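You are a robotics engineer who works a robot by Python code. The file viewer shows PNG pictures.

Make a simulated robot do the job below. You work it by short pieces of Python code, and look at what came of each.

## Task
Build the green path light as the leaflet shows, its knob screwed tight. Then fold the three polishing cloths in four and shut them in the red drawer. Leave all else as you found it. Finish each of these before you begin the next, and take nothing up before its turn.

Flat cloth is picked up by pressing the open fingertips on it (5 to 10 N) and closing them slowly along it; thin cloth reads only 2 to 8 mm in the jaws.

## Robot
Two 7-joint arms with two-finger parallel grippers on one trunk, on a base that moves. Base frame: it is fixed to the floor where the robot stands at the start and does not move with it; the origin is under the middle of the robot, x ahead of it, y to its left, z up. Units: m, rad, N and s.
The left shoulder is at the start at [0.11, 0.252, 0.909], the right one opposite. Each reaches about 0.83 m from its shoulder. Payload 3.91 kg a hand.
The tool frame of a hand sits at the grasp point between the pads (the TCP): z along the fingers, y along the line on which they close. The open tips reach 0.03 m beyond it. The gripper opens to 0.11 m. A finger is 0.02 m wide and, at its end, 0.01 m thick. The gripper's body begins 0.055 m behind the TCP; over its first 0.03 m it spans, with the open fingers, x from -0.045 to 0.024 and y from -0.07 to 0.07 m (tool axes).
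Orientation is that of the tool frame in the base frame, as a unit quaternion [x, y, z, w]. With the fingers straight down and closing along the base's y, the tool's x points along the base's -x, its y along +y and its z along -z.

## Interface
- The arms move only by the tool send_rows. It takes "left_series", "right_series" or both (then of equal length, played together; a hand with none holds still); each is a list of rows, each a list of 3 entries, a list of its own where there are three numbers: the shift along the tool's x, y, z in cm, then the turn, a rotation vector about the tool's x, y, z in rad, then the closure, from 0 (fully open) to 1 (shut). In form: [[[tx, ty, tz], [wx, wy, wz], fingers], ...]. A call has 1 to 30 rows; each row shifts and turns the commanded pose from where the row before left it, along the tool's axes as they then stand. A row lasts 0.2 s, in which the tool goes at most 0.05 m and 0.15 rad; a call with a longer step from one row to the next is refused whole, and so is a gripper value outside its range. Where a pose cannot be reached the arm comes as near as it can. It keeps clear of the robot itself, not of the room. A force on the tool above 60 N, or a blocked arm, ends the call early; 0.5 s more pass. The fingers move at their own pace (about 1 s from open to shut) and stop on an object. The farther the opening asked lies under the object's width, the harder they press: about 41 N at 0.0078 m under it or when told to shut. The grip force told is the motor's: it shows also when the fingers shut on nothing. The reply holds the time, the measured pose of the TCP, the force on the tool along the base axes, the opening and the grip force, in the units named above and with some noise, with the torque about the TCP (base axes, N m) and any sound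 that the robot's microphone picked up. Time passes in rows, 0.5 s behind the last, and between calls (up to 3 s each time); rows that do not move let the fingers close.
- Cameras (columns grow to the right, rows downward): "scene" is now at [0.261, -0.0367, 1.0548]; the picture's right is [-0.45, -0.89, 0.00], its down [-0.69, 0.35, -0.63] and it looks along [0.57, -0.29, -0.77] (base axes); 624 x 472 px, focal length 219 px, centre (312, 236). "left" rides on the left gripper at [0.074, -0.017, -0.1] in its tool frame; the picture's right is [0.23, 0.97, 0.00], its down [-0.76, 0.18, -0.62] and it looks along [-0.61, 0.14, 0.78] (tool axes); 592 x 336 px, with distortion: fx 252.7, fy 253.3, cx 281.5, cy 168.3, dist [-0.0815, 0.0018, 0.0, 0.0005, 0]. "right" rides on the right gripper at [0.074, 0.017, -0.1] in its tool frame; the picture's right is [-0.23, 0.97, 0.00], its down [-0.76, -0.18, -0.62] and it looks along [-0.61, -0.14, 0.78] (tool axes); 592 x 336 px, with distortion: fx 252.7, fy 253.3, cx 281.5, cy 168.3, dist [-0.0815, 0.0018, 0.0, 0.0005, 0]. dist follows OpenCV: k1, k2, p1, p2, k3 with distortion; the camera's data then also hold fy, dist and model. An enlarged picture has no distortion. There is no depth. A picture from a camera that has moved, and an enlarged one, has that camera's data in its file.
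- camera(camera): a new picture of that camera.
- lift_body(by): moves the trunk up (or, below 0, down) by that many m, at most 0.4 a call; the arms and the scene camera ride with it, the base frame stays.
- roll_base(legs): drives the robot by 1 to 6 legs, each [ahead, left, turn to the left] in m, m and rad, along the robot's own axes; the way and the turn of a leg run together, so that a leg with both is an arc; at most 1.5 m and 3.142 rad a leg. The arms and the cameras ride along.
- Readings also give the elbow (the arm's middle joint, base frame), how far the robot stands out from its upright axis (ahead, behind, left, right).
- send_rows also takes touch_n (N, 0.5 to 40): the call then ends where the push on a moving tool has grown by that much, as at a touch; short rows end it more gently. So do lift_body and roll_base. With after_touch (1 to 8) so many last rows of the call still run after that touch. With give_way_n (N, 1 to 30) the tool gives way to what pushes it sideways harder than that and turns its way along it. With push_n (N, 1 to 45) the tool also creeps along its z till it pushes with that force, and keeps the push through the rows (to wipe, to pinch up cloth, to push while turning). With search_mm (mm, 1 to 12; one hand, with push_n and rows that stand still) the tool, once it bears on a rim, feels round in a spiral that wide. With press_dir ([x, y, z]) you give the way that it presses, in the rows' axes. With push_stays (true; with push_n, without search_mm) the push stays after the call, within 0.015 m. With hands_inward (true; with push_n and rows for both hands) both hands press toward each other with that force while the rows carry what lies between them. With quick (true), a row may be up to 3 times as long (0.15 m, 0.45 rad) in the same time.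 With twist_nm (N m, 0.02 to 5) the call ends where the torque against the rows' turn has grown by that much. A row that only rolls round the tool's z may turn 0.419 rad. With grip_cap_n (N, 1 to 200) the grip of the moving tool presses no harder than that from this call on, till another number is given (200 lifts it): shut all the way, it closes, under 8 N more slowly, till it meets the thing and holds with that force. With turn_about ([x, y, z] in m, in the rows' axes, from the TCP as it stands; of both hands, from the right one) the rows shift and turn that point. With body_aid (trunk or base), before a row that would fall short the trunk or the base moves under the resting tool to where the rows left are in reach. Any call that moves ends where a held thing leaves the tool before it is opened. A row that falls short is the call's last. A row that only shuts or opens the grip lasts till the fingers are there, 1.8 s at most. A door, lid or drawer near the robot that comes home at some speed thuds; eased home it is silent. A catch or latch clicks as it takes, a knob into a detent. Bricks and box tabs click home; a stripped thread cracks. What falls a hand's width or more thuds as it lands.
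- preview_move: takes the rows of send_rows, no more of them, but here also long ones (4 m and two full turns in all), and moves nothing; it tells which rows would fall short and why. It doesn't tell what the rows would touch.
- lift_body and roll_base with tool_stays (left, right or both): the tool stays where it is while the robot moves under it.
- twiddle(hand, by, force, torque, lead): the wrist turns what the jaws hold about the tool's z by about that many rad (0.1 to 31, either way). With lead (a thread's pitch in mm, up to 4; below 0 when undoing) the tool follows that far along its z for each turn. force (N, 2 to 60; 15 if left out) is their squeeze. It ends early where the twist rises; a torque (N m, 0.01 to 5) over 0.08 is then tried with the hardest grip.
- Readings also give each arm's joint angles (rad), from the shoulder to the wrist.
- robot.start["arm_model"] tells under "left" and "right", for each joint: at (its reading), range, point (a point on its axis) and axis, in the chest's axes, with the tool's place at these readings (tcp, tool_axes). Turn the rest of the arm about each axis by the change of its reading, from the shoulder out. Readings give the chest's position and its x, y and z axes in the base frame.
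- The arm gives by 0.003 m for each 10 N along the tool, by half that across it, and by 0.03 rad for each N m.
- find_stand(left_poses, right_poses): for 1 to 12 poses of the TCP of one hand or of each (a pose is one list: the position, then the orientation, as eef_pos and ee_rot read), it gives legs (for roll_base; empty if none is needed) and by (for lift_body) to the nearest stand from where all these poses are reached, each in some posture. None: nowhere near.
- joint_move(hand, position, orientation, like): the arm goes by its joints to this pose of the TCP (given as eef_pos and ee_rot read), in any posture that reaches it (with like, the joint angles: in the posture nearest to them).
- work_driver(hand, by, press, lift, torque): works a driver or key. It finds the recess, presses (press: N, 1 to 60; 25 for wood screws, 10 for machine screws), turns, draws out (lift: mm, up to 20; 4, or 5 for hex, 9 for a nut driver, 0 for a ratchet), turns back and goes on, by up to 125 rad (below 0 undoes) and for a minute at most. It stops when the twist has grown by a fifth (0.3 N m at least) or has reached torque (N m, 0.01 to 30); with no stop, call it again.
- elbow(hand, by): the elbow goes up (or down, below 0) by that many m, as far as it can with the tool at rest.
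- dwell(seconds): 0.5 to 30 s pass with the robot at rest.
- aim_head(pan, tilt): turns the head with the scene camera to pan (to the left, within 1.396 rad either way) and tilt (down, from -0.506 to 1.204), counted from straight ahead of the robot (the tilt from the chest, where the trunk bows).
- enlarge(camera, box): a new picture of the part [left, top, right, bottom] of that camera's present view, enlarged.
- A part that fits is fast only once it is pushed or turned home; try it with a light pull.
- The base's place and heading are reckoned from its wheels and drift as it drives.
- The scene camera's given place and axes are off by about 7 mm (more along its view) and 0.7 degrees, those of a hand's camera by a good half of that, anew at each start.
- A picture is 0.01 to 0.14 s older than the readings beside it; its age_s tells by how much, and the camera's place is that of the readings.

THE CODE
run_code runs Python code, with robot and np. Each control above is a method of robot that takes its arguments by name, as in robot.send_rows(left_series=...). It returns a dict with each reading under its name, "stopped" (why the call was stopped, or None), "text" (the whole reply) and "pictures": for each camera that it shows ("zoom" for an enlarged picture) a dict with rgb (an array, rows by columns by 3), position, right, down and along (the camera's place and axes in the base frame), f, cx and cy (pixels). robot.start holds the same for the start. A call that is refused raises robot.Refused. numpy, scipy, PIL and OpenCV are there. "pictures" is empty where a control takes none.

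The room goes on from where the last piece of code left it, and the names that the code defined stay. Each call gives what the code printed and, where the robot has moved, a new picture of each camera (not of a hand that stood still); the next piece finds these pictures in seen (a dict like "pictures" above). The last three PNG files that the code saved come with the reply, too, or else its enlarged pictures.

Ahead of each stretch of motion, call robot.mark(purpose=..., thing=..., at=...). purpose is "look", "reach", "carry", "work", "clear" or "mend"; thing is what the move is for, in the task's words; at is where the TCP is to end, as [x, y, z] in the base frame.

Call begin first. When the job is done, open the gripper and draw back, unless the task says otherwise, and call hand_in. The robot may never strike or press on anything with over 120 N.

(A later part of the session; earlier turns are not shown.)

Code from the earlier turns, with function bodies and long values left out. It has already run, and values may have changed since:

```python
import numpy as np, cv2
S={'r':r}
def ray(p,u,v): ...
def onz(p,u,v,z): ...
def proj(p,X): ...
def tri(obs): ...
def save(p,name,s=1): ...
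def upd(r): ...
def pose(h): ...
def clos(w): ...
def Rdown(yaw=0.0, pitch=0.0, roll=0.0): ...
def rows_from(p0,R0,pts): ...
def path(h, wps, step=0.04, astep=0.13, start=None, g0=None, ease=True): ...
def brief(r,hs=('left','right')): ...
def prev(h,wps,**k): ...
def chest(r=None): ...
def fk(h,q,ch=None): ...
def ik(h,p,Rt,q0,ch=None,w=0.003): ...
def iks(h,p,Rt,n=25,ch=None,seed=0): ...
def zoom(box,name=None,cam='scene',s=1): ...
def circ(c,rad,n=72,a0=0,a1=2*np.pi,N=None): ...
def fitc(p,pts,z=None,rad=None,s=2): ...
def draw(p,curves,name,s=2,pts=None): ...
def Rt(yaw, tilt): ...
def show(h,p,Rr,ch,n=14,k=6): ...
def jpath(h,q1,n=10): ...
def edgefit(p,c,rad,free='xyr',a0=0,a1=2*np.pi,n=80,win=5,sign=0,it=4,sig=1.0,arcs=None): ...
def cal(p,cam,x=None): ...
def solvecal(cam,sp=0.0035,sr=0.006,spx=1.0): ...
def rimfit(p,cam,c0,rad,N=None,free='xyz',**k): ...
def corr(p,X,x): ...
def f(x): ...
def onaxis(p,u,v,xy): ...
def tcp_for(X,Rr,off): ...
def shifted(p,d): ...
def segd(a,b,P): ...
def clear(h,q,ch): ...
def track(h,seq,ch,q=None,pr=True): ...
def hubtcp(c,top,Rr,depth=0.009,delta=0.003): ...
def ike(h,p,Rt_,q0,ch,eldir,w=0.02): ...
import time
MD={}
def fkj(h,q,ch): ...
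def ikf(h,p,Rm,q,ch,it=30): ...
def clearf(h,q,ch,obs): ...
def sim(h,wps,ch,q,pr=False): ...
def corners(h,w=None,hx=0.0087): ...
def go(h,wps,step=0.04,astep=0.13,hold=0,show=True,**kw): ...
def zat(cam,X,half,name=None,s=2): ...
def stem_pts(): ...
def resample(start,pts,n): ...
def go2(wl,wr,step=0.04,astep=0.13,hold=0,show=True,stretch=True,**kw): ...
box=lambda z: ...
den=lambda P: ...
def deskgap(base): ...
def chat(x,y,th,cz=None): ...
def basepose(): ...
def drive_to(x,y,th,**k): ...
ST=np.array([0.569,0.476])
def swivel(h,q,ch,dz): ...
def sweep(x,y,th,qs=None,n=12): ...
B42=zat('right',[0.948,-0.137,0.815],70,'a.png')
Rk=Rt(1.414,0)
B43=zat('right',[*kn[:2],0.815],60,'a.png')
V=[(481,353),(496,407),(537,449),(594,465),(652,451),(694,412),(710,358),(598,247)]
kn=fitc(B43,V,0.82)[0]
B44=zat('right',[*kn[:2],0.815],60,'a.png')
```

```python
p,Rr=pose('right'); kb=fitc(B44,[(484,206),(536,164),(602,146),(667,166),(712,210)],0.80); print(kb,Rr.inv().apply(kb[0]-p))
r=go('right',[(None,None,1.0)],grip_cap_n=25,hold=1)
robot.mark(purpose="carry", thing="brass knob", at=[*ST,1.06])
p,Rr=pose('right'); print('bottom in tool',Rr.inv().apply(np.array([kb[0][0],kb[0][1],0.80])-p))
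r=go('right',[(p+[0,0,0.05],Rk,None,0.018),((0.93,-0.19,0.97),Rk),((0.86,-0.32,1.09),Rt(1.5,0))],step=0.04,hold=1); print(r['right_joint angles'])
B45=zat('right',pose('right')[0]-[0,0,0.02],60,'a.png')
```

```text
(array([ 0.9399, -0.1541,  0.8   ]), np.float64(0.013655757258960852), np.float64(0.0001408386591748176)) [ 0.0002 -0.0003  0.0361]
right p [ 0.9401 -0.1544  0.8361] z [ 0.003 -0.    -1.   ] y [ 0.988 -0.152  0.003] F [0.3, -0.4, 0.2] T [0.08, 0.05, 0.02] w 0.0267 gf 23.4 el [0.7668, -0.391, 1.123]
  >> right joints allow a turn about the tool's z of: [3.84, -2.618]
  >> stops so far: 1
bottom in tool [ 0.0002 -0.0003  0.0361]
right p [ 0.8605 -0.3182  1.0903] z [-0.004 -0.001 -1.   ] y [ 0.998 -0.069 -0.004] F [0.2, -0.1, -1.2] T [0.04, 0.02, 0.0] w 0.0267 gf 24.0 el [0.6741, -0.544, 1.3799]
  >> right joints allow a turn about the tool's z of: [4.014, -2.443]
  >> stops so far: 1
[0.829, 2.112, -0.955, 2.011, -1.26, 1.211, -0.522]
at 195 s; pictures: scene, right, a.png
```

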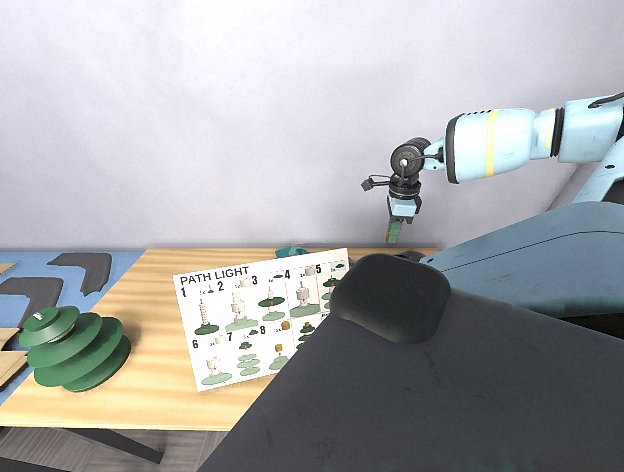

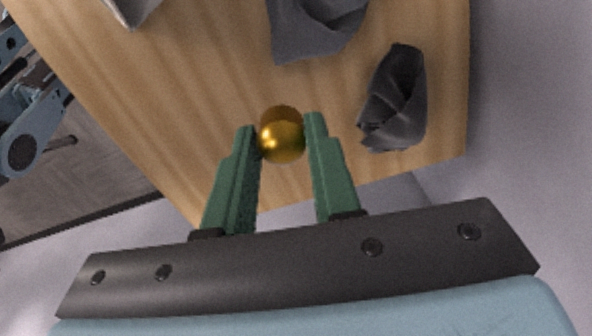

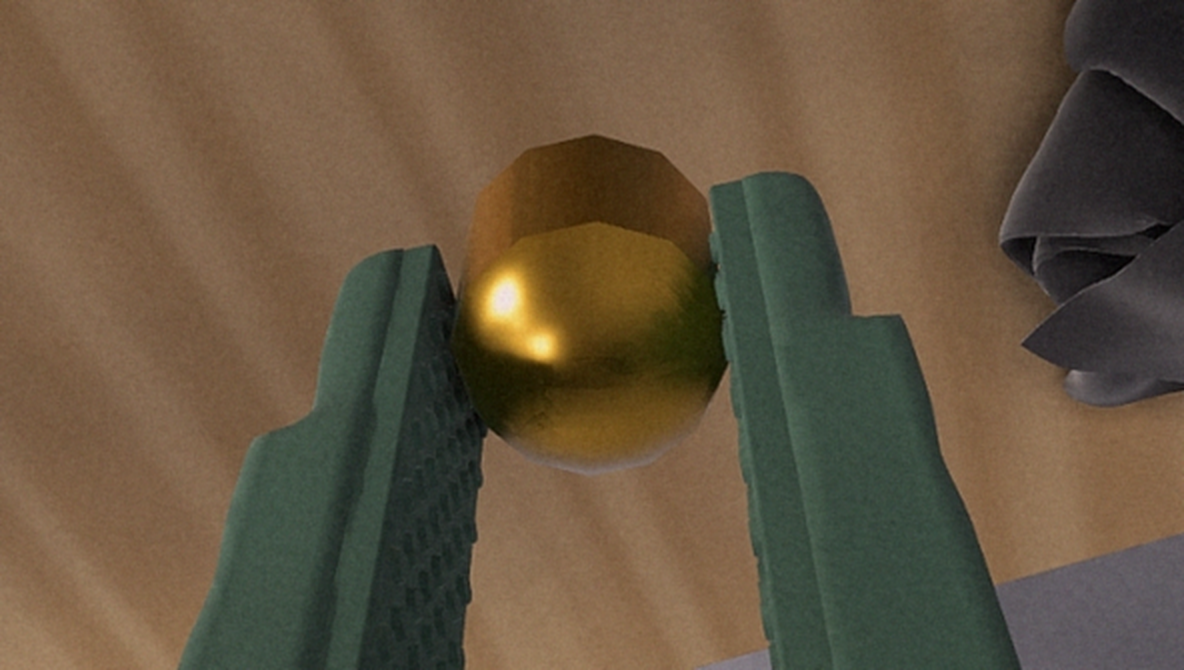

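```python
qr=np.array(S['r']['right_joint angles']); ql=np.array(S['r']['left_joint angles']); T55=np.radians(55); ST=np.array([0.569,0.476])
def holdtcp(Rr,rr=0.06,z=0.816,c=None):
    return hubtcp(ST if c is None else c,z,Rr,depth=0,delta=-rr)
rg=np.random.default_rng(9); res=[]; t0=time.time()
while time.time()-t0<35:
    base=np.array([rg.uniform(0.05,0.17),rg.uniform(0.2,0.38),rg.uniform(-0.1,0.6)]); ch=chat(*base)
    if np.hypot(base[0]-0.345,base[1]-0.66)<0.38: continue
    yk=rg.uniform(0.6,1.6); q,o=sim('right',[((0.53,0.15,1.12),Rt(yk,0)),((*ST,1.09),Rt(yk,0)),((*ST,1.045),Rt(yk,0))],ch,qr)
    if o[0]>1e-3: continue
    yh=rg.uniform(-0.9,-0.1); Rh=Rt(yh,T55); ph=holdtcp(Rh); q2,o2=sim('left',[(ph-0.08*Rh.apply([0,0,1]),Rh),(ph,Rh)],ch,ql)
    if o2[0]>1e-3: continue
    mq=np.minimum(q-MD['right']['lo'],MD['right']['hi']-q).min()
    res.append((min(mq,o[1]*2,o2[1]),base.round(2),round(yk,2),round(yh,2),np.round(o,3),np.round(o2,3),q.round(2)))
res.sort(key=lambda x:-x[0]); print(len(res))
for x in res[:8]: print(x[1:])
```

```text
863
(array([0.11, 0.27, 0.4 ]), 0.71, -0.7, array([0.   , 0.168, 0.132, 0.136]), array([0.   , 0.397, 0.158, 0.358]), array([ 1.58,  0.08, -1.38,  1.23, -1.78,  1.69,  0.81]))
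(array([0.11, 0.25, 0.52]), 0.72, -0.65, array([0.   , 0.161, 0.132, 0.125]), array([0.   , 0.391, 0.158, 0.353]), array([ 1.58,  0.22, -1.37,  1.34, -1.76,  1.69,  0.91]))
(array([0.07, 0.32, 0.38]), 0.68, -0.84, array([0.   , 0.175, 0.132, 0.137]), array([0.   , 0.431, 0.158, 0.375]), array([ 1.57,  0.19, -1.36,  1.26, -1.78,  1.69,  0.74]))
(array([0.13, 0.3 , 0.32]), 1.5, -0.74, array([0.   , 0.168, 0.132, 0.127]), array([0.   , 0.36 , 0.158, 0.364]), array([ 1.58,  0.07, -1.39,  1.32, -1.77,  1.69,  0.04]))
(array([0.11, 0.36, 0.17]), 0.61, -0.78, array([0.   , 0.17 , 0.132, 0.138]), array([0.   , 0.313, 0.158, 0.368]), array([ 1.58,  0.05, -1.39,  1.29, -1.77,  1.69,  0.78]))
(array([0.08, 0.34, 0.33]), 0.64, -0.85, array([0.   , 0.174, 0.132, 0.138]), array([0.   , 0.402, 0.158, 0.375]), array([ 1.57,  0.19, -1.36,  1.33, -1.77,  1.7 ,  0.8 ]))
(array([0.09, 0.2 , 0.54]), 1.51, -0.45, array([0.   , 0.149, 0.132, 0.127]), array([0.   , 0.39 , 0.158, 0.327]), array([ 1.59,  0.04, -1.35,  1.  , -1.81,  1.67, -0.04]))
(array([0.12, 0.26, 0.48]), 1.23, -0.76, array([0.   , 0.155, 0.131, 0.123]), array([0.   , 0.424, 0.158, 0.365]), array([ 1.56,  0.17, -1.35,  1.34, -1.79,  1.71,  0.39]))
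at 195 s; pictures: none, as the robot has not moved
```

```python
sweep(0.11,0.29,0.38,n=6)
```

```text
[ 0.25 -0.19  1.  ] gap 0.05  l [0.01 0.41 1.1 ] [0.64 0.62] r [ 0.86 -0.32  1.09] [0.76 0.15]
[ 0.21 -0.12  0.89] gap 0.09  l [0.03 0.5  1.1 ] [0.61 0.62] r [ 0.8  -0.31  1.09] [0.72 0.14]
[ 0.17 -0.04  0.79] gap 0.13  l [0.06 0.59 1.1 ] [0.6  0.62] r [ 0.74 -0.29  1.09] [0.68 0.14]
[0.14 0.04 0.69] gap 0.16  l [0.1  0.68 1.1 ] [0.58 0.63] r [ 0.69 -0.27  1.09] [0.64 0.14]
[0.12 0.12 0.59] gap 0.18  l [0.15 0.76 1.1 ] [0.56 0.65] r [ 0.63 -0.24  1.09] [0.6  0.15]
[0.11 0.21 0.48] gap 0.20  l [0.2  0.84 1.1 ] [0.54 0.66] r [ 0.58 -0.21  1.09] [0.56 0.18]
[0.11 0.29 0.38] gap 0.21  l [0.26 0.91 1.1 ] [0.52 0.68] r [ 0.53 -0.17  1.09] [0.52 0.21]
at 195 s; pictures: none, as the robot has not moved
```

```python
r=drive_to(0.11,0.29,0.38)
r=upd(robot.aim_head(pan=0.05,tilt=0.85))
A46=zat('scene',[*ST,0.92],55,'b.png')
```

```text
left p [0.2633 0.905  1.1009] z [ 0.708 -0.047 -0.705] y [-0.068 -0.998 -0.002] F [0.0, -0.2, 0.1] T [0.01, 0.01, 0.0] w 0.0753 gf 0.0 el [-0.143, 0.7989, 1.322]
right p [ 0.5349 -0.1767  1.0901] z [-0.001  0.002 -1.   ] y [ 0.772 -0.635 -0.002] F [0.1, -0.3, -0.9] T [0.04, 0.0, 0.0] w 0.0267 gf 24.0 el [0.253, -0.2532, 1.381]
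  >> stops so far: 1
base [0.1102, 0.2854, 0.384] [0.1107 0.2817 0.3803] [0.42, 0.28, 0.66, 0.65]
at 201 s; pictures: scene, right, left, b.png
```

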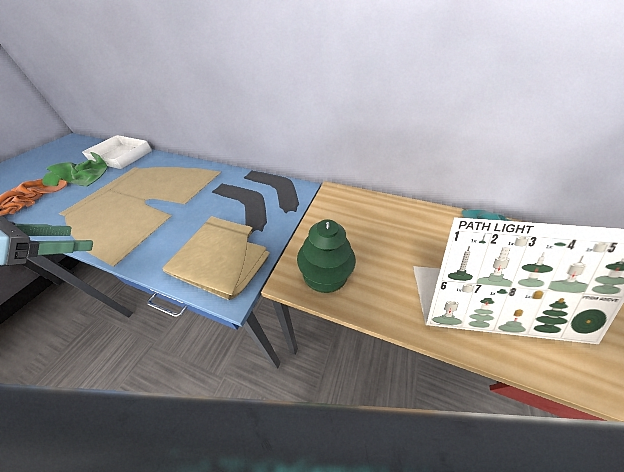

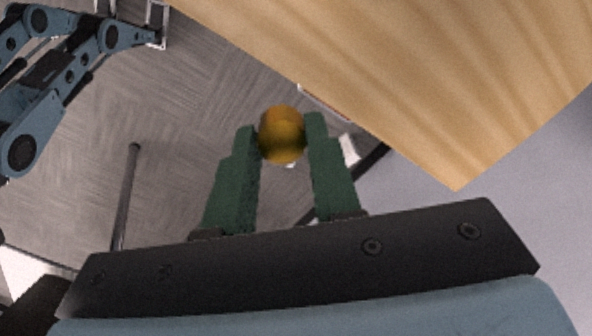

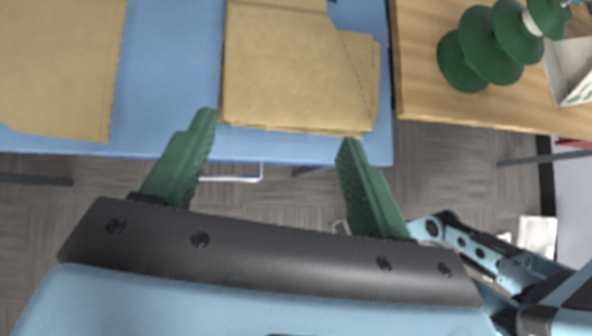

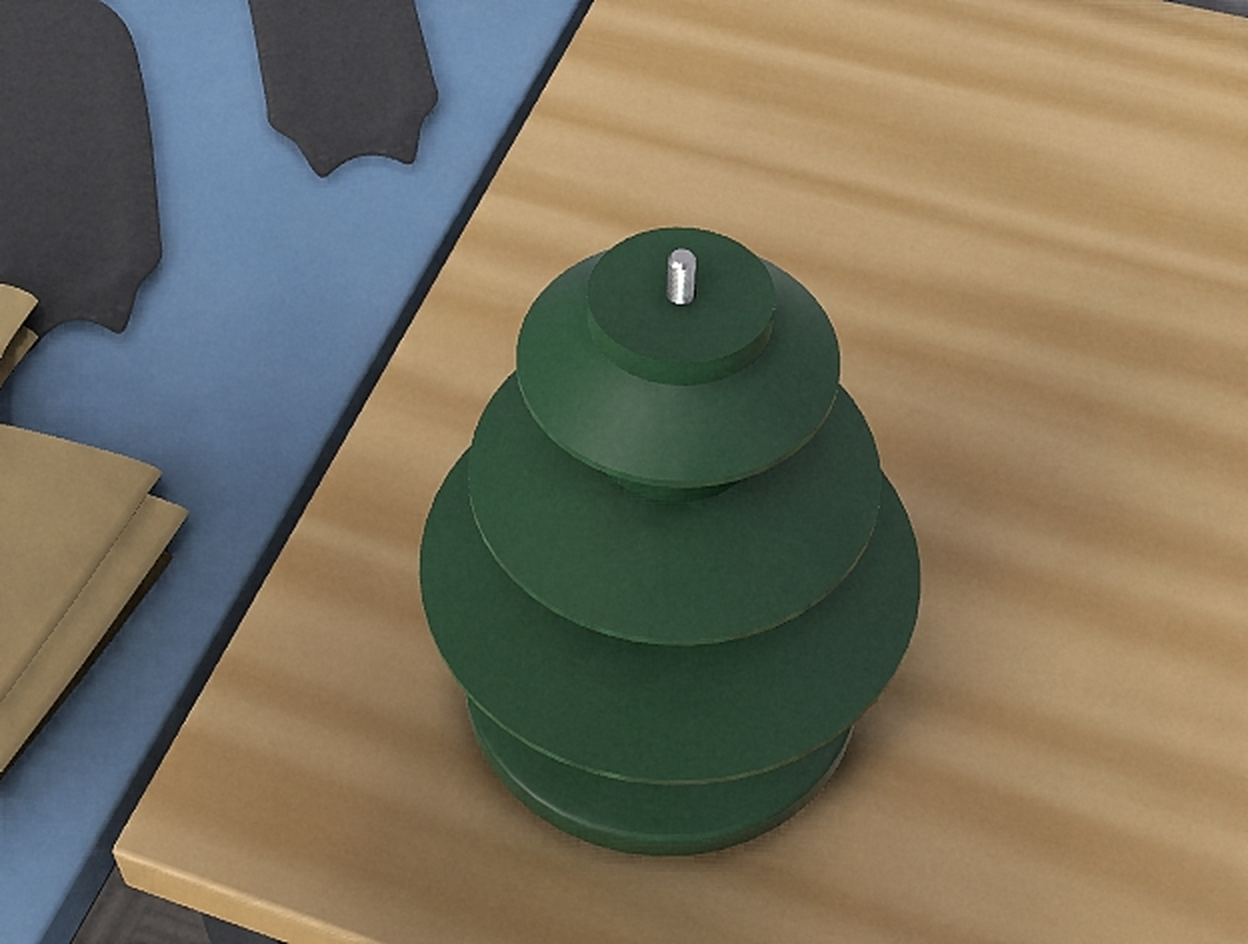

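```python
sh_=onz(A46,682/2-.25,257/2-.25,1.0245); print(sh_); ST=sh_[:2]+[0.002,0.004]
STL=sh_[:2]+[0.009,0.004]
Rk=Rt(1.0,0); Rh=Rt(-0.7,T55); ph=holdtcp(Rh,c=STL); zh=Rh.apply([0,0,1])
pk=np.array([ST[0]-0.018*np.cos(1.0),ST[1]-0.018*np.sin(1.0),1.088])
wr=[((0.53,0.15,1.11),Rk),(pk,Rk)]
wl=[((0.40,0.68,0.96),Rh,0.8),(ph-0.06*zh+[0,0,0.012],Rh,1.0)]
print(sim('right',wr,chest(),S['r']['right_joint angles']),sim('left',wl+[(ph,Rh)],chest(),S['r']['left_joint angles']))
robot.mark(purpose="carry", thing="brass knob", at=[*ST,1.06])
r=go2(wl,wr,step=0.042,hold=2)
B47=zat('right',[*ST,1.03],55,'a.png'); L47=zat('left',[*STL,0.83],120,'b.png'); A47=zat('scene',[*ST,1.03],30,'c.png')
```

```text
[0.5739 0.4632 1.0245]
(array([-1.1519,  2.5648,  2.0636,  1.6496, -1.662 ,  1.9147,  0.932 ]), (np.float64(0.540048762369147), np.float64(0.0), np.float64(0.2245268817475794), np.float64(0.12481073394506956))) (array([ 0.9675,  0.6533, -1.4126,  1.5951, -1.9628,  0.3241, -0.2767]), (np.float64(9.408001030098654e-05), np.float64(0.45417698276756013), np.float64(0.1522061787285177), np.float64(0.3453844088188414)))
left p [0.4852 0.5492 0.8882] z [ 0.627 -0.531 -0.57 ] y [-0.645 -0.764  0.002] F [-0.1, -0.1, 0.3] T [0.02, 0.03, -0.01] w 0.0 gf 32.2 el [0.108, 0.7969, 1.0811]
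right p [0.5653 0.4517 1.0883] z [ 0.001  0.003 -1.   ] y [ 0.843 -0.538 -0.001] F [0.2, -0.3, -1.3] T [0.04, 0.01, 0.0] w 0.0267 gf 24.1 el [0.5348, 0.147, 1.2341]
  >> left joints allow a turn about the tool's z of: [3.84, -4.014]
  >> right joints allow a turn about the tool's z of: [2.443, -3.491]
  >> stops so far: 1
at 205 s; pictures: scene, right, left, a.png, b.png, c.png
```

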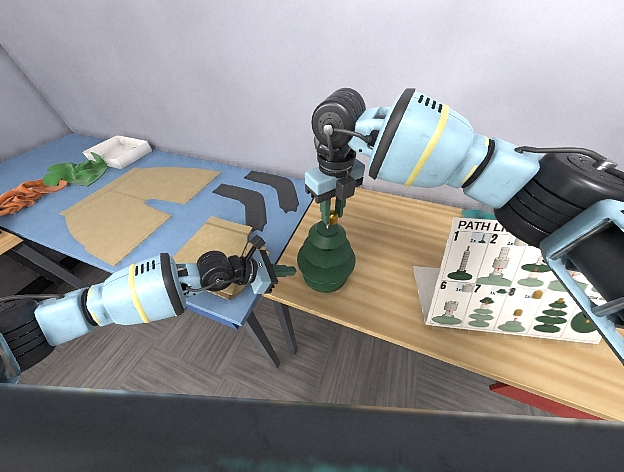

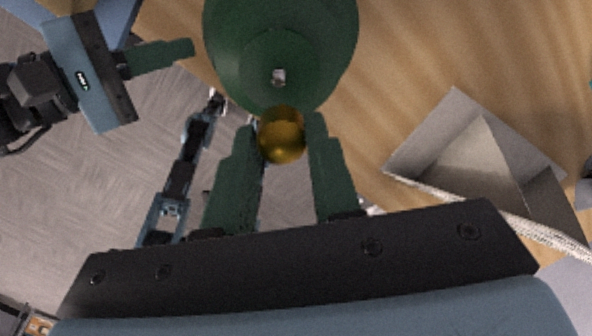

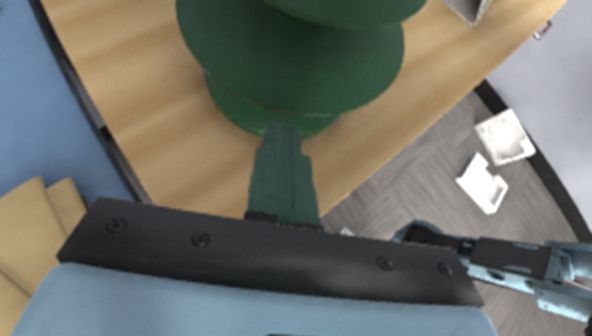

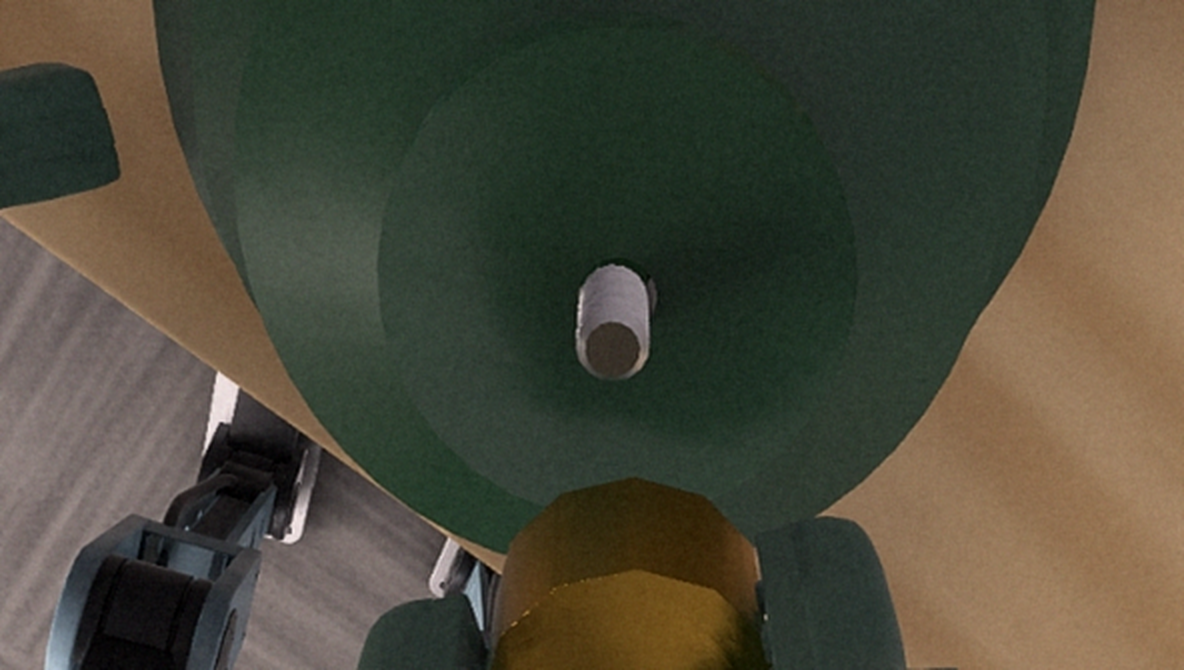

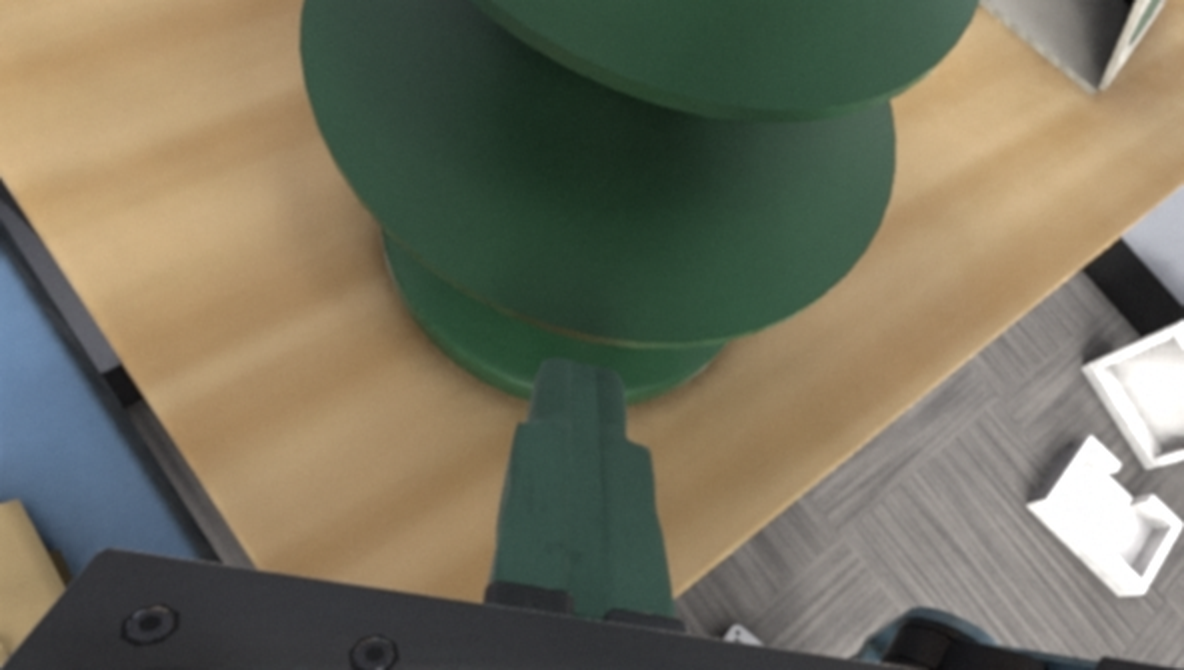

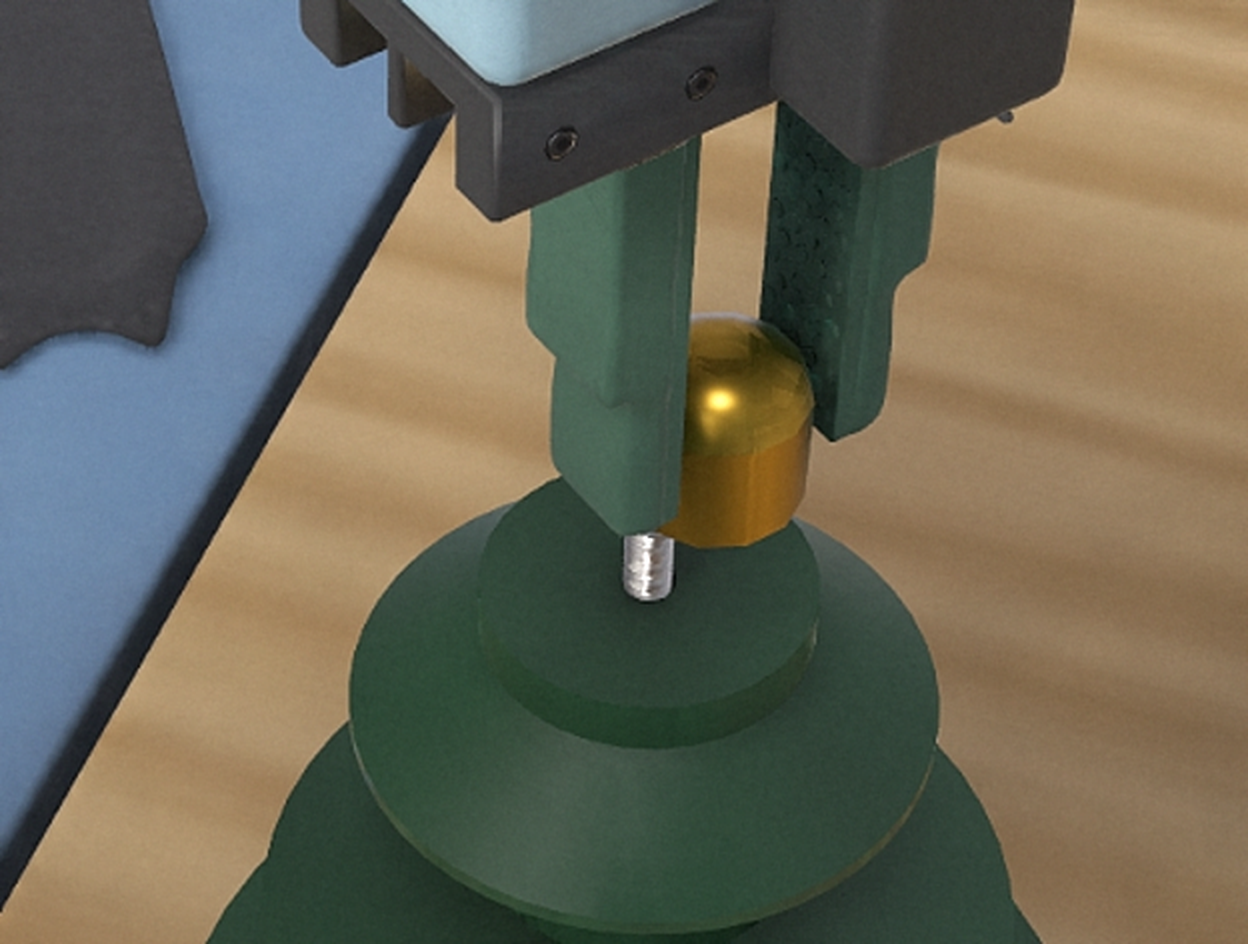

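```python
hub=fitc(B47,[(378,275),(400,155),(480,62),(620,15),(770,72),(840,175),(858,280),(835,378),(400,385),(470,468)],rad=0.0275); a=edgefit(B47,hub[0],0.0275,free='xyz',win=3,sig=2); print(hub,a)
for z in (1.024,1.026,1.028): print(onz(B47,612/2-.25,348/2-.25,z))
p,Rr=pose('right'); kb=fitc(B47,[(522,538),(567,494),(636,478),(703,495),(748,541)],z=p[2]-0.036); print(kb,Rr.inv().apply(kb[0]-p))
print('foot',fitc(L47,[(385,255),(410,315),(460,366),(525,398),(640,402),(690,378),(724,348)],z=0.805),fitc(L47,[(301,40),(320,135),(385,230),(500,305),(660,345),(780,315),(860,245),(896,150)],z=0.876))
print(S['r']['right_joint angles'])
```

```text
(array([0.5774, 0.4663, 1.0132]), np.float64(0.027499999999998737), np.float64(0.0002580958199353897)) (array([0.5766, 0.4656, 1.0113]), 0.0275, 0.4333145352437914)
[0.5754 0.465  1.024 ]
[0.5759 0.4655 1.026 ]
[0.5765 0.4659 1.028 ]
(array([0.5665, 0.4529, 1.0523]), np.float64(0.012634479442494573), np.float64(3.9989322341886615e-05)) [0.0016 0.0004 0.036 ]
foot (array([0.5787, 0.4706, 0.805 ]), np.float64(0.07190982920636221), np.float64(0.0002346732212940688)) (array([0.5802, 0.4702, 0.876 ]), np.float64(0.08435948535943014), np.float64(0.0008048814739377495))
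[1.672, 0.182, -1.391, 1.386, -1.669, 1.719, 0.567]
at 205 s; pictures: none, as the robot has not moved
```

```python
print('mid vertex in tool',Rr.inv().apply(onz(B47,636/2-.25,478/2-.25,p[2]-0.036)-p))
STUD=np.array([0.5762,0.4657,1.0265]); STL=np.array([0.579,0.4704]); ph=holdtcp(Rh,rr=0.059,c=STL)
robot.mark(purpose="work", thing="foot of the path light (steady it)", at=ph.tolist())
r=go('left',[(ph+[0,0,0.012],Rh,None,0.02)],show=False)
r=go('left',[(ph+[0,0,-0.008],Rh,None,0.003)],touch_n=3); print(corners('left'))
if r['stopped']:
    pd=pose('left')[1].inv().apply([0,0,-1]).tolist()
    r=upd(robot.send_rows(left_series=[[[0,0,0],[0,0,0],1.0]]*5,push_n=15,press_dir=pd,push_stays=True)); brief(r,('left',))
```

```text
mid vertex in tool [0.0138 0.0034 0.036 ]
STOPPED: stopped in row 7 (left hand): the force on the tool changed by as much as was asked; the commanded pose now lies on the row's line, as far along as the tool got
left p [0.519  0.5209 0.8368] z [ 0.628 -0.528 -0.571] y [-0.643 -0.766  0.001] F [-0.4, 0.0, 0.6] T [0.02, 0.0, 0.0] w 0.0 gf 32.6 el [0.147, 0.762, 1.0531]
  >> left joints allow a turn about the tool's z of: [3.84, -4.014]
  >> stops so far: 1
  >> stopped in row 7 (left hand): the force on the tool changed by as much as was asked; the commanded pose now lies on the row's line, as far along as the tool got
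[[0.5417 0.5019 0.8268]
 [0.534  0.5082 0.8125]
 [0.5417 0.5019 0.8268]
 [0.534  0.5082 0.8125]]
left p [0.519  0.5211 0.8365] z [ 0.635 -0.532 -0.56 ] y [-0.644 -0.765 -0.002] F [-4.8, 1.5, 14.2] T [-0.12, -0.09, -0.02] w 0.0 gf 31.3 el [0.147, 0.7619, 1.052]
  >> left joints allow a turn about the tool's z of: [3.84, -4.014]
  >> stops so far: 1
at 210 s; pictures: scene, left
```

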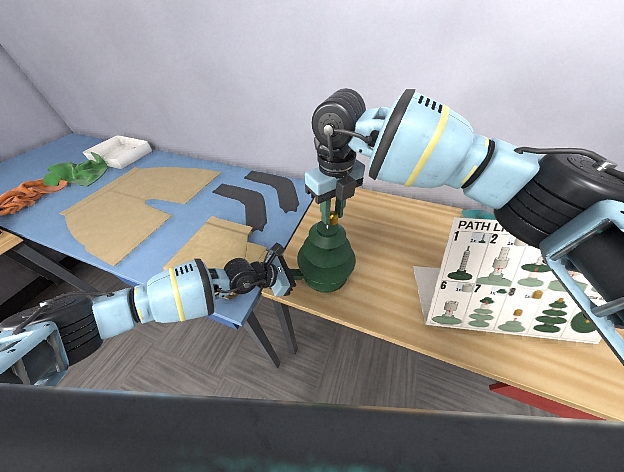

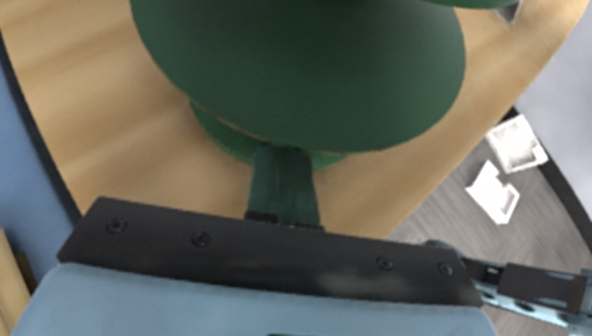

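```python
B48=zat('right',[*ST,1.03],55,'a.png')
g1=cv2.cvtColor(B47['rgb'],cv2.COLOR_RGB2GRAY)[120:200,270:340].astype(np.float32); g2=cv2.cvtColor(B48['rgb'],cv2.COLOR_RGB2GRAY)[120:200,270:340].astype(np.float32)
sft=cv2.phaseCorrelate(g1,g2)[0]; tip=onz(B48,612/2-.25+sft[0],348/2-.25+sft[1],1.0265); print(sft,tip)
KB=np.array([0.0004,-0.0001,0.036])
if np.linalg.norm(tip-STUD)<0.002:
    robot.mark(purpose="work", thing="brass knob", at=[*STUD[:2],1.047])
    r=go('right',[(tcp_for([*tip[:2],1.04],Rk,KB),Rk,None,0.012),(tcp_for([*tip[:2],1.032],Rk,KB),Rk,None,0.008)],hold=2)
    A48=zat('scene',[*ST,1.03],25,'b.png'); B49=zat('right',[*ST,1.03],55,'a.png')
```

```text
(-0.28564220544773633, -0.4151221649792092) [0.5761 0.4657 1.0265]
right p [0.5769 0.466  1.0684] z [-0.     0.004 -1.   ] y [ 0.843 -0.537 -0.003] F [0.0, -0.4, -1.0] T [0.05, -0.02, 0.0] w 0.0267 gf 24.1 el [0.5299, 0.1619, 1.2271]
  >> right joints allow a turn about the tool's z of: [2.618, -3.491]
  >> stops so far: 1
at 211 s; pictures: scene, right, b.png, a.png
```

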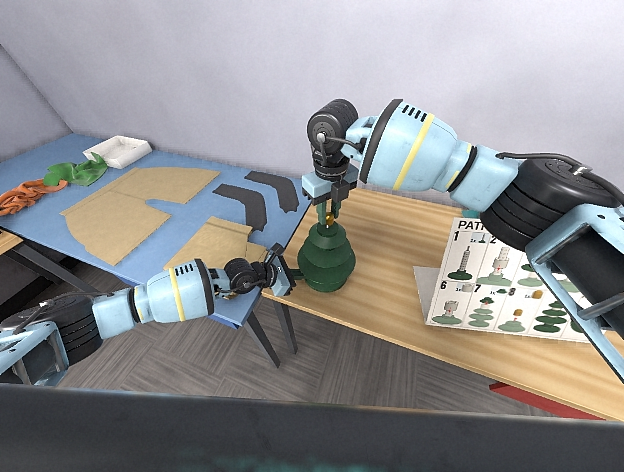

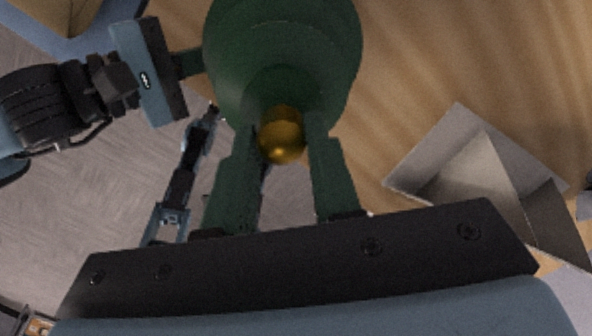

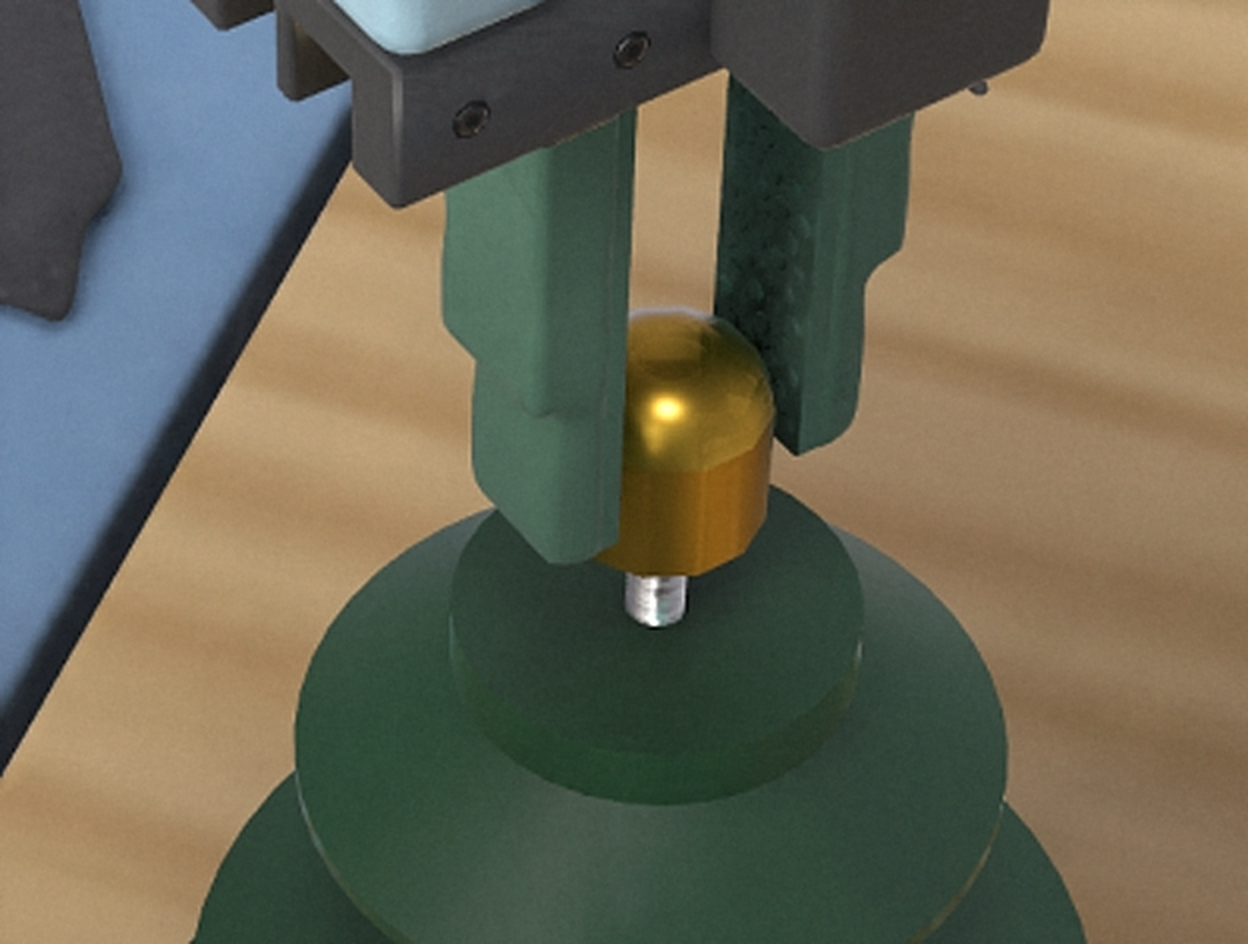

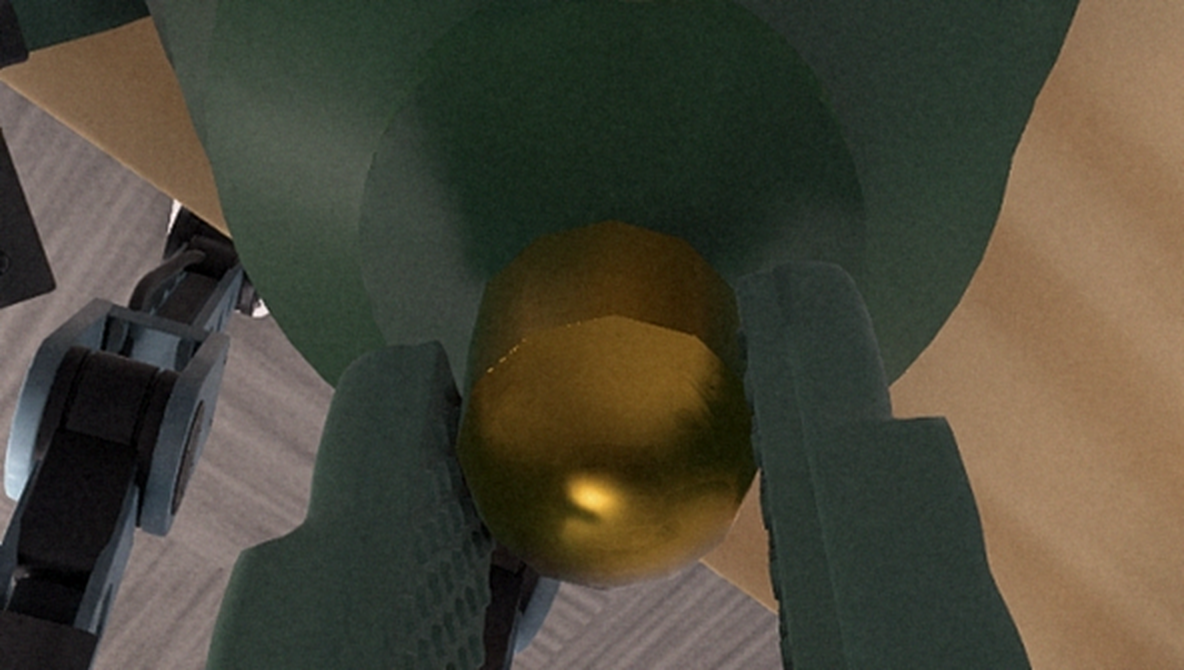

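```python
p,Rr=pose('right'); kbp=p+Rr.apply(KB); d=tip[:2]-kbp[:2]; print(kbp,d)
t0_=p+[d[0],d[1],0]
r=go('right',[(t0_-[0,0,0.002],Rr,None,0.003),(t0_-[0,0,0.018],Rr,None,0.001)],touch_n=3)
p,Rr=pose('right'); print('knob bottom',p+Rr.apply(KB)); brief(r,('left',))
A49=zat('scene',[*ST,1.03],25,'b.png')
```

```text
[0.577  0.4666 1.0324] [-0.0009 -0.0008]
STOPPED: stopped in row 6 (right hand): the force on the tool changed by as much as was asked; the commanded pose now lies on the row's line, as far along as the tool got
right p [0.5763 0.4654 1.0637] z [ 0.001  0.003 -1.   ] y [ 0.843 -0.538 -0.001] F [0.1, -0.1, -1.3] T [0.03, -0.05, 0.0] w 0.0267 gf 24.1 el [0.53, 0.162, 1.2239]
  >> right joints allow a turn about the tool's z of: [2.618, -3.491]
  >> stops so far: 1
  >> stopped in row 6 (right hand): the force on the tool changed by as much as was asked; the commanded pose now lies on the row's line, as far along as the tool got
knob bottom [0.5765 0.4659 1.0277]
STOPPED: stopped in row 6 (right hand): the force on the tool changed by as much as was asked; the commanded pose now lies on the row's line, as far along as the tool got
left p [0.519  0.5211 0.8365] z [ 0.634 -0.533 -0.56 ] y [-0.645 -0.764 -0.003] F [-4.8, 1.3, 14.5] T [-0.17, -0.11, -0.06] w 0.0 gf 32.4 el [0.147, 0.7619, 1.052]
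  >> right joints allow a turn about the tool's z of: [2.618, -3.491]
  >> stops so far: 1
  >> stopped in row 6 (right hand): the force on the tool changed by as much as was asked; the commanded pose now lies on the row's line, as far along as the tool got
at 213 s; pictures: scene, right, b.png
```

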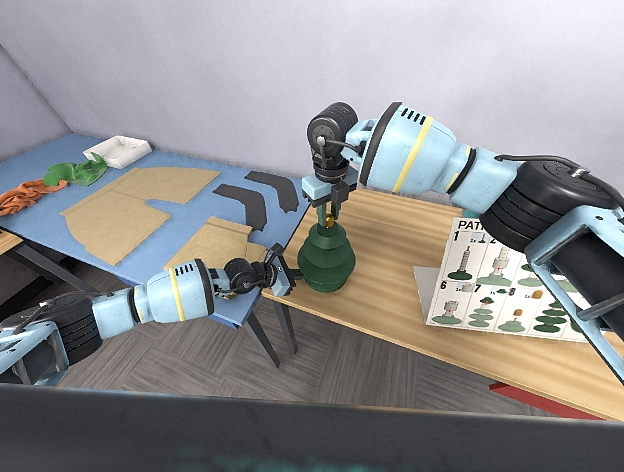

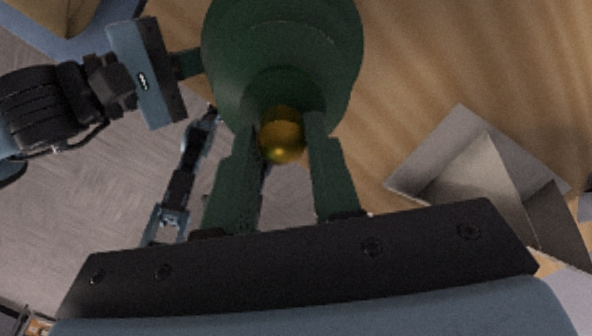

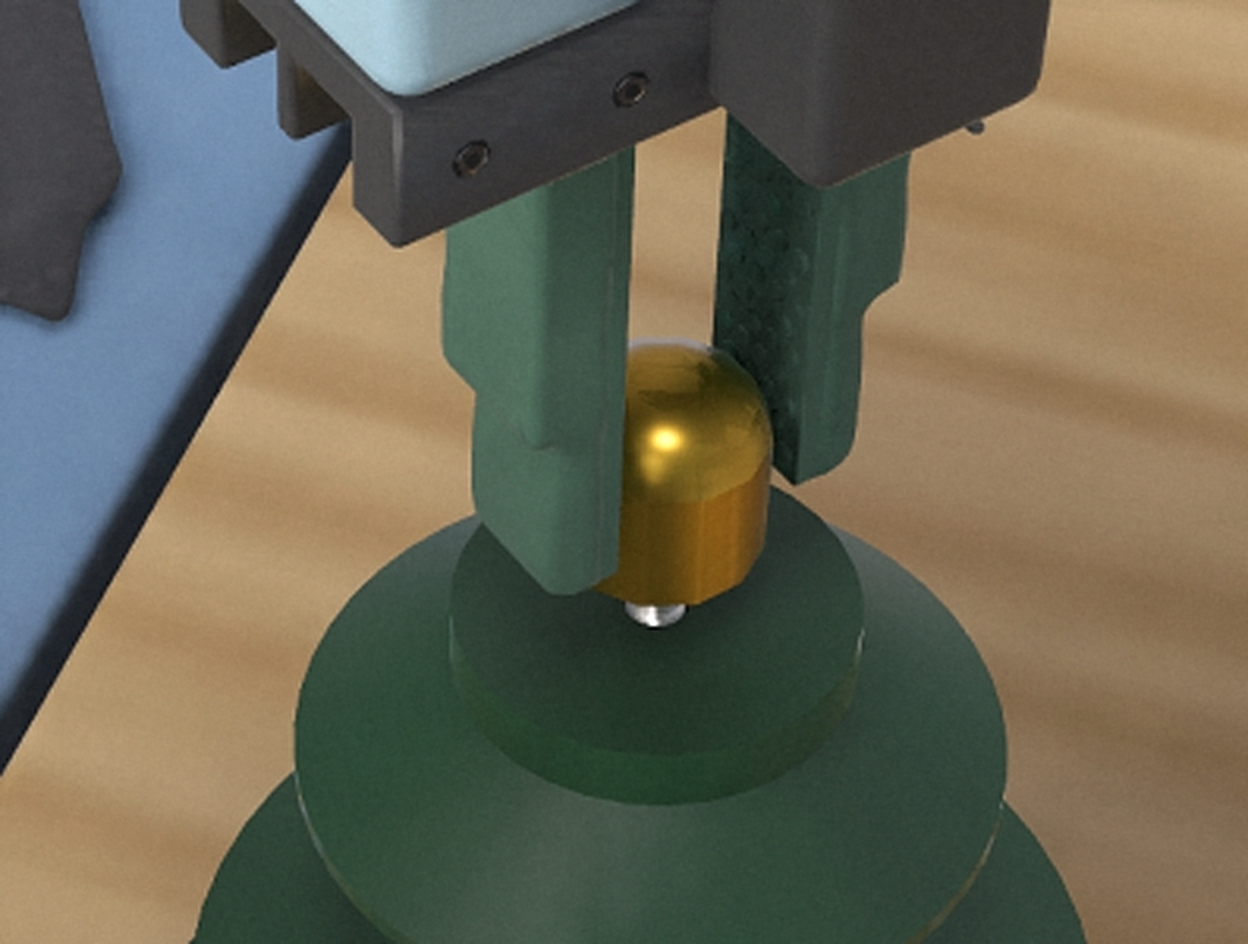

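```python
z0=pose('right')[0][2]
r=upd(robot.send_rows(right_series=[[[0,0,0],[0,0,-0.35],1.0]]*9,push_n=5)); brief(r,('right',)); print('dz',pose('right')[0][2]-z0)
if not r['stopped']:
    r=upd(robot.send_rows(right_series=[[[0,0,0],[0,0,0.3],1.0]]*18,push_n=6,twist_nm=0.15)); brief(r,('right',)); print('dz',pose('right')[0][2]-z0)
A50=zat('scene',[*ST,1.03],25,'b.png')
```

```text
right p [0.5762 0.4646 1.0517] z [ 0.004  0.002 -1.   ] y [-0.845  0.535 -0.002] F [0.1, -1.6, 1.6] T [0.17, 0.03, -0.14] w 0.0276 gf 24.0 el [0.5309, 0.159, 1.234]
  >> right joints allow a turn about the tool's z of: [5.585, -0.349]
  >> stops so far: 1
dz -0.01200000000000001
right p [0.5774 0.465  1.0502] z [ 0.006  0.001 -1.   ] y [-0.948 -0.32  -0.006] F [2.0, 0.4, 3.6] T [0.08, -0.15, 0.02] w 0.0276 gf 24.1 el [0.5271, 0.1631, 1.203]
  >> right joints allow a turn about the tool's z of: [0.175, -5.76]
  >> stops so far: 1
dz -0.013500000000000068
at 220 s; pictures: scene, right, b.png
```

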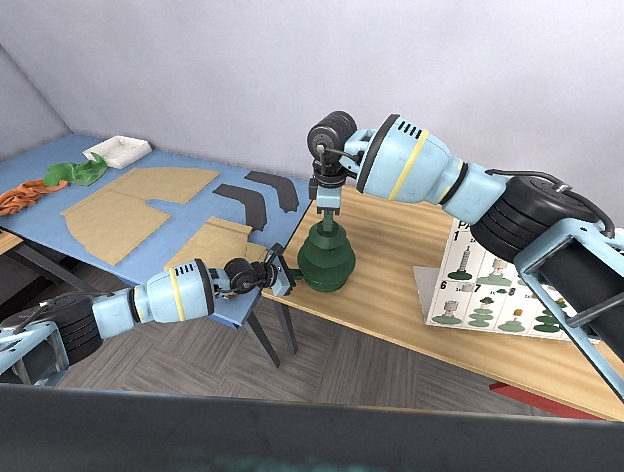

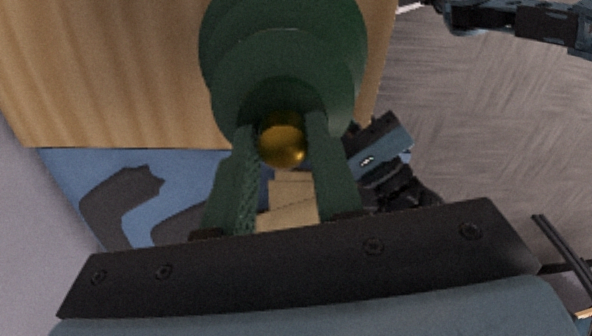

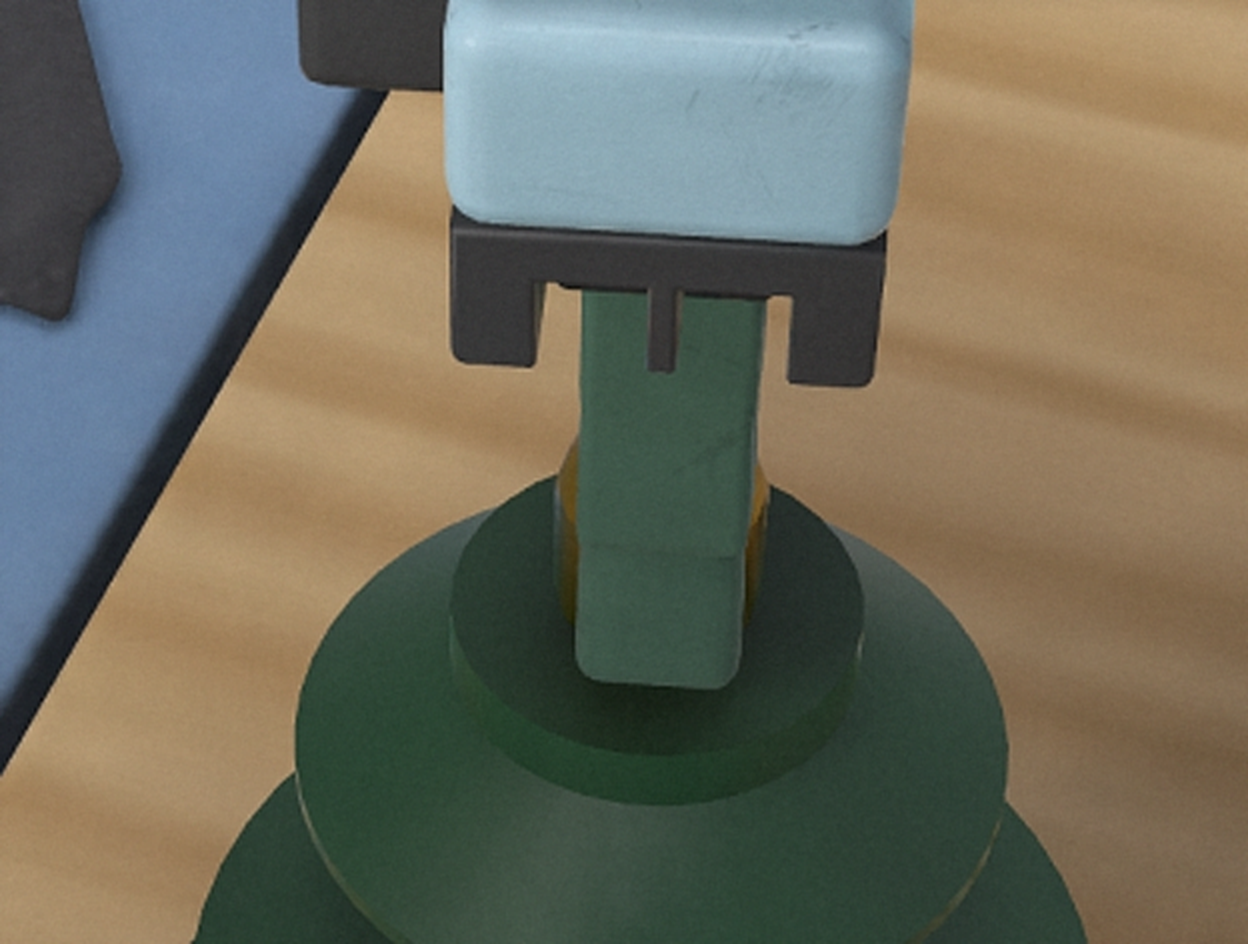

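```python
B50=zat('right',[*STUD[:2],1.025],45,'a.png'); p,Rr=pose('right')
draw(B50,[circ([*STUD[:2],z],0.0138) for z in (1.011,1.021)]+[circ([*STUD[:2],1.011],0.0275)],'b.png')
Lk=robot.camera(camera='left')['pictures']['left']; print(proj(cal(Lk,'left'),[*STL,1.02]))
```

```text
[[ -59.56   1164.2279]]
at 220 s; pictures: a.png, b.png
```

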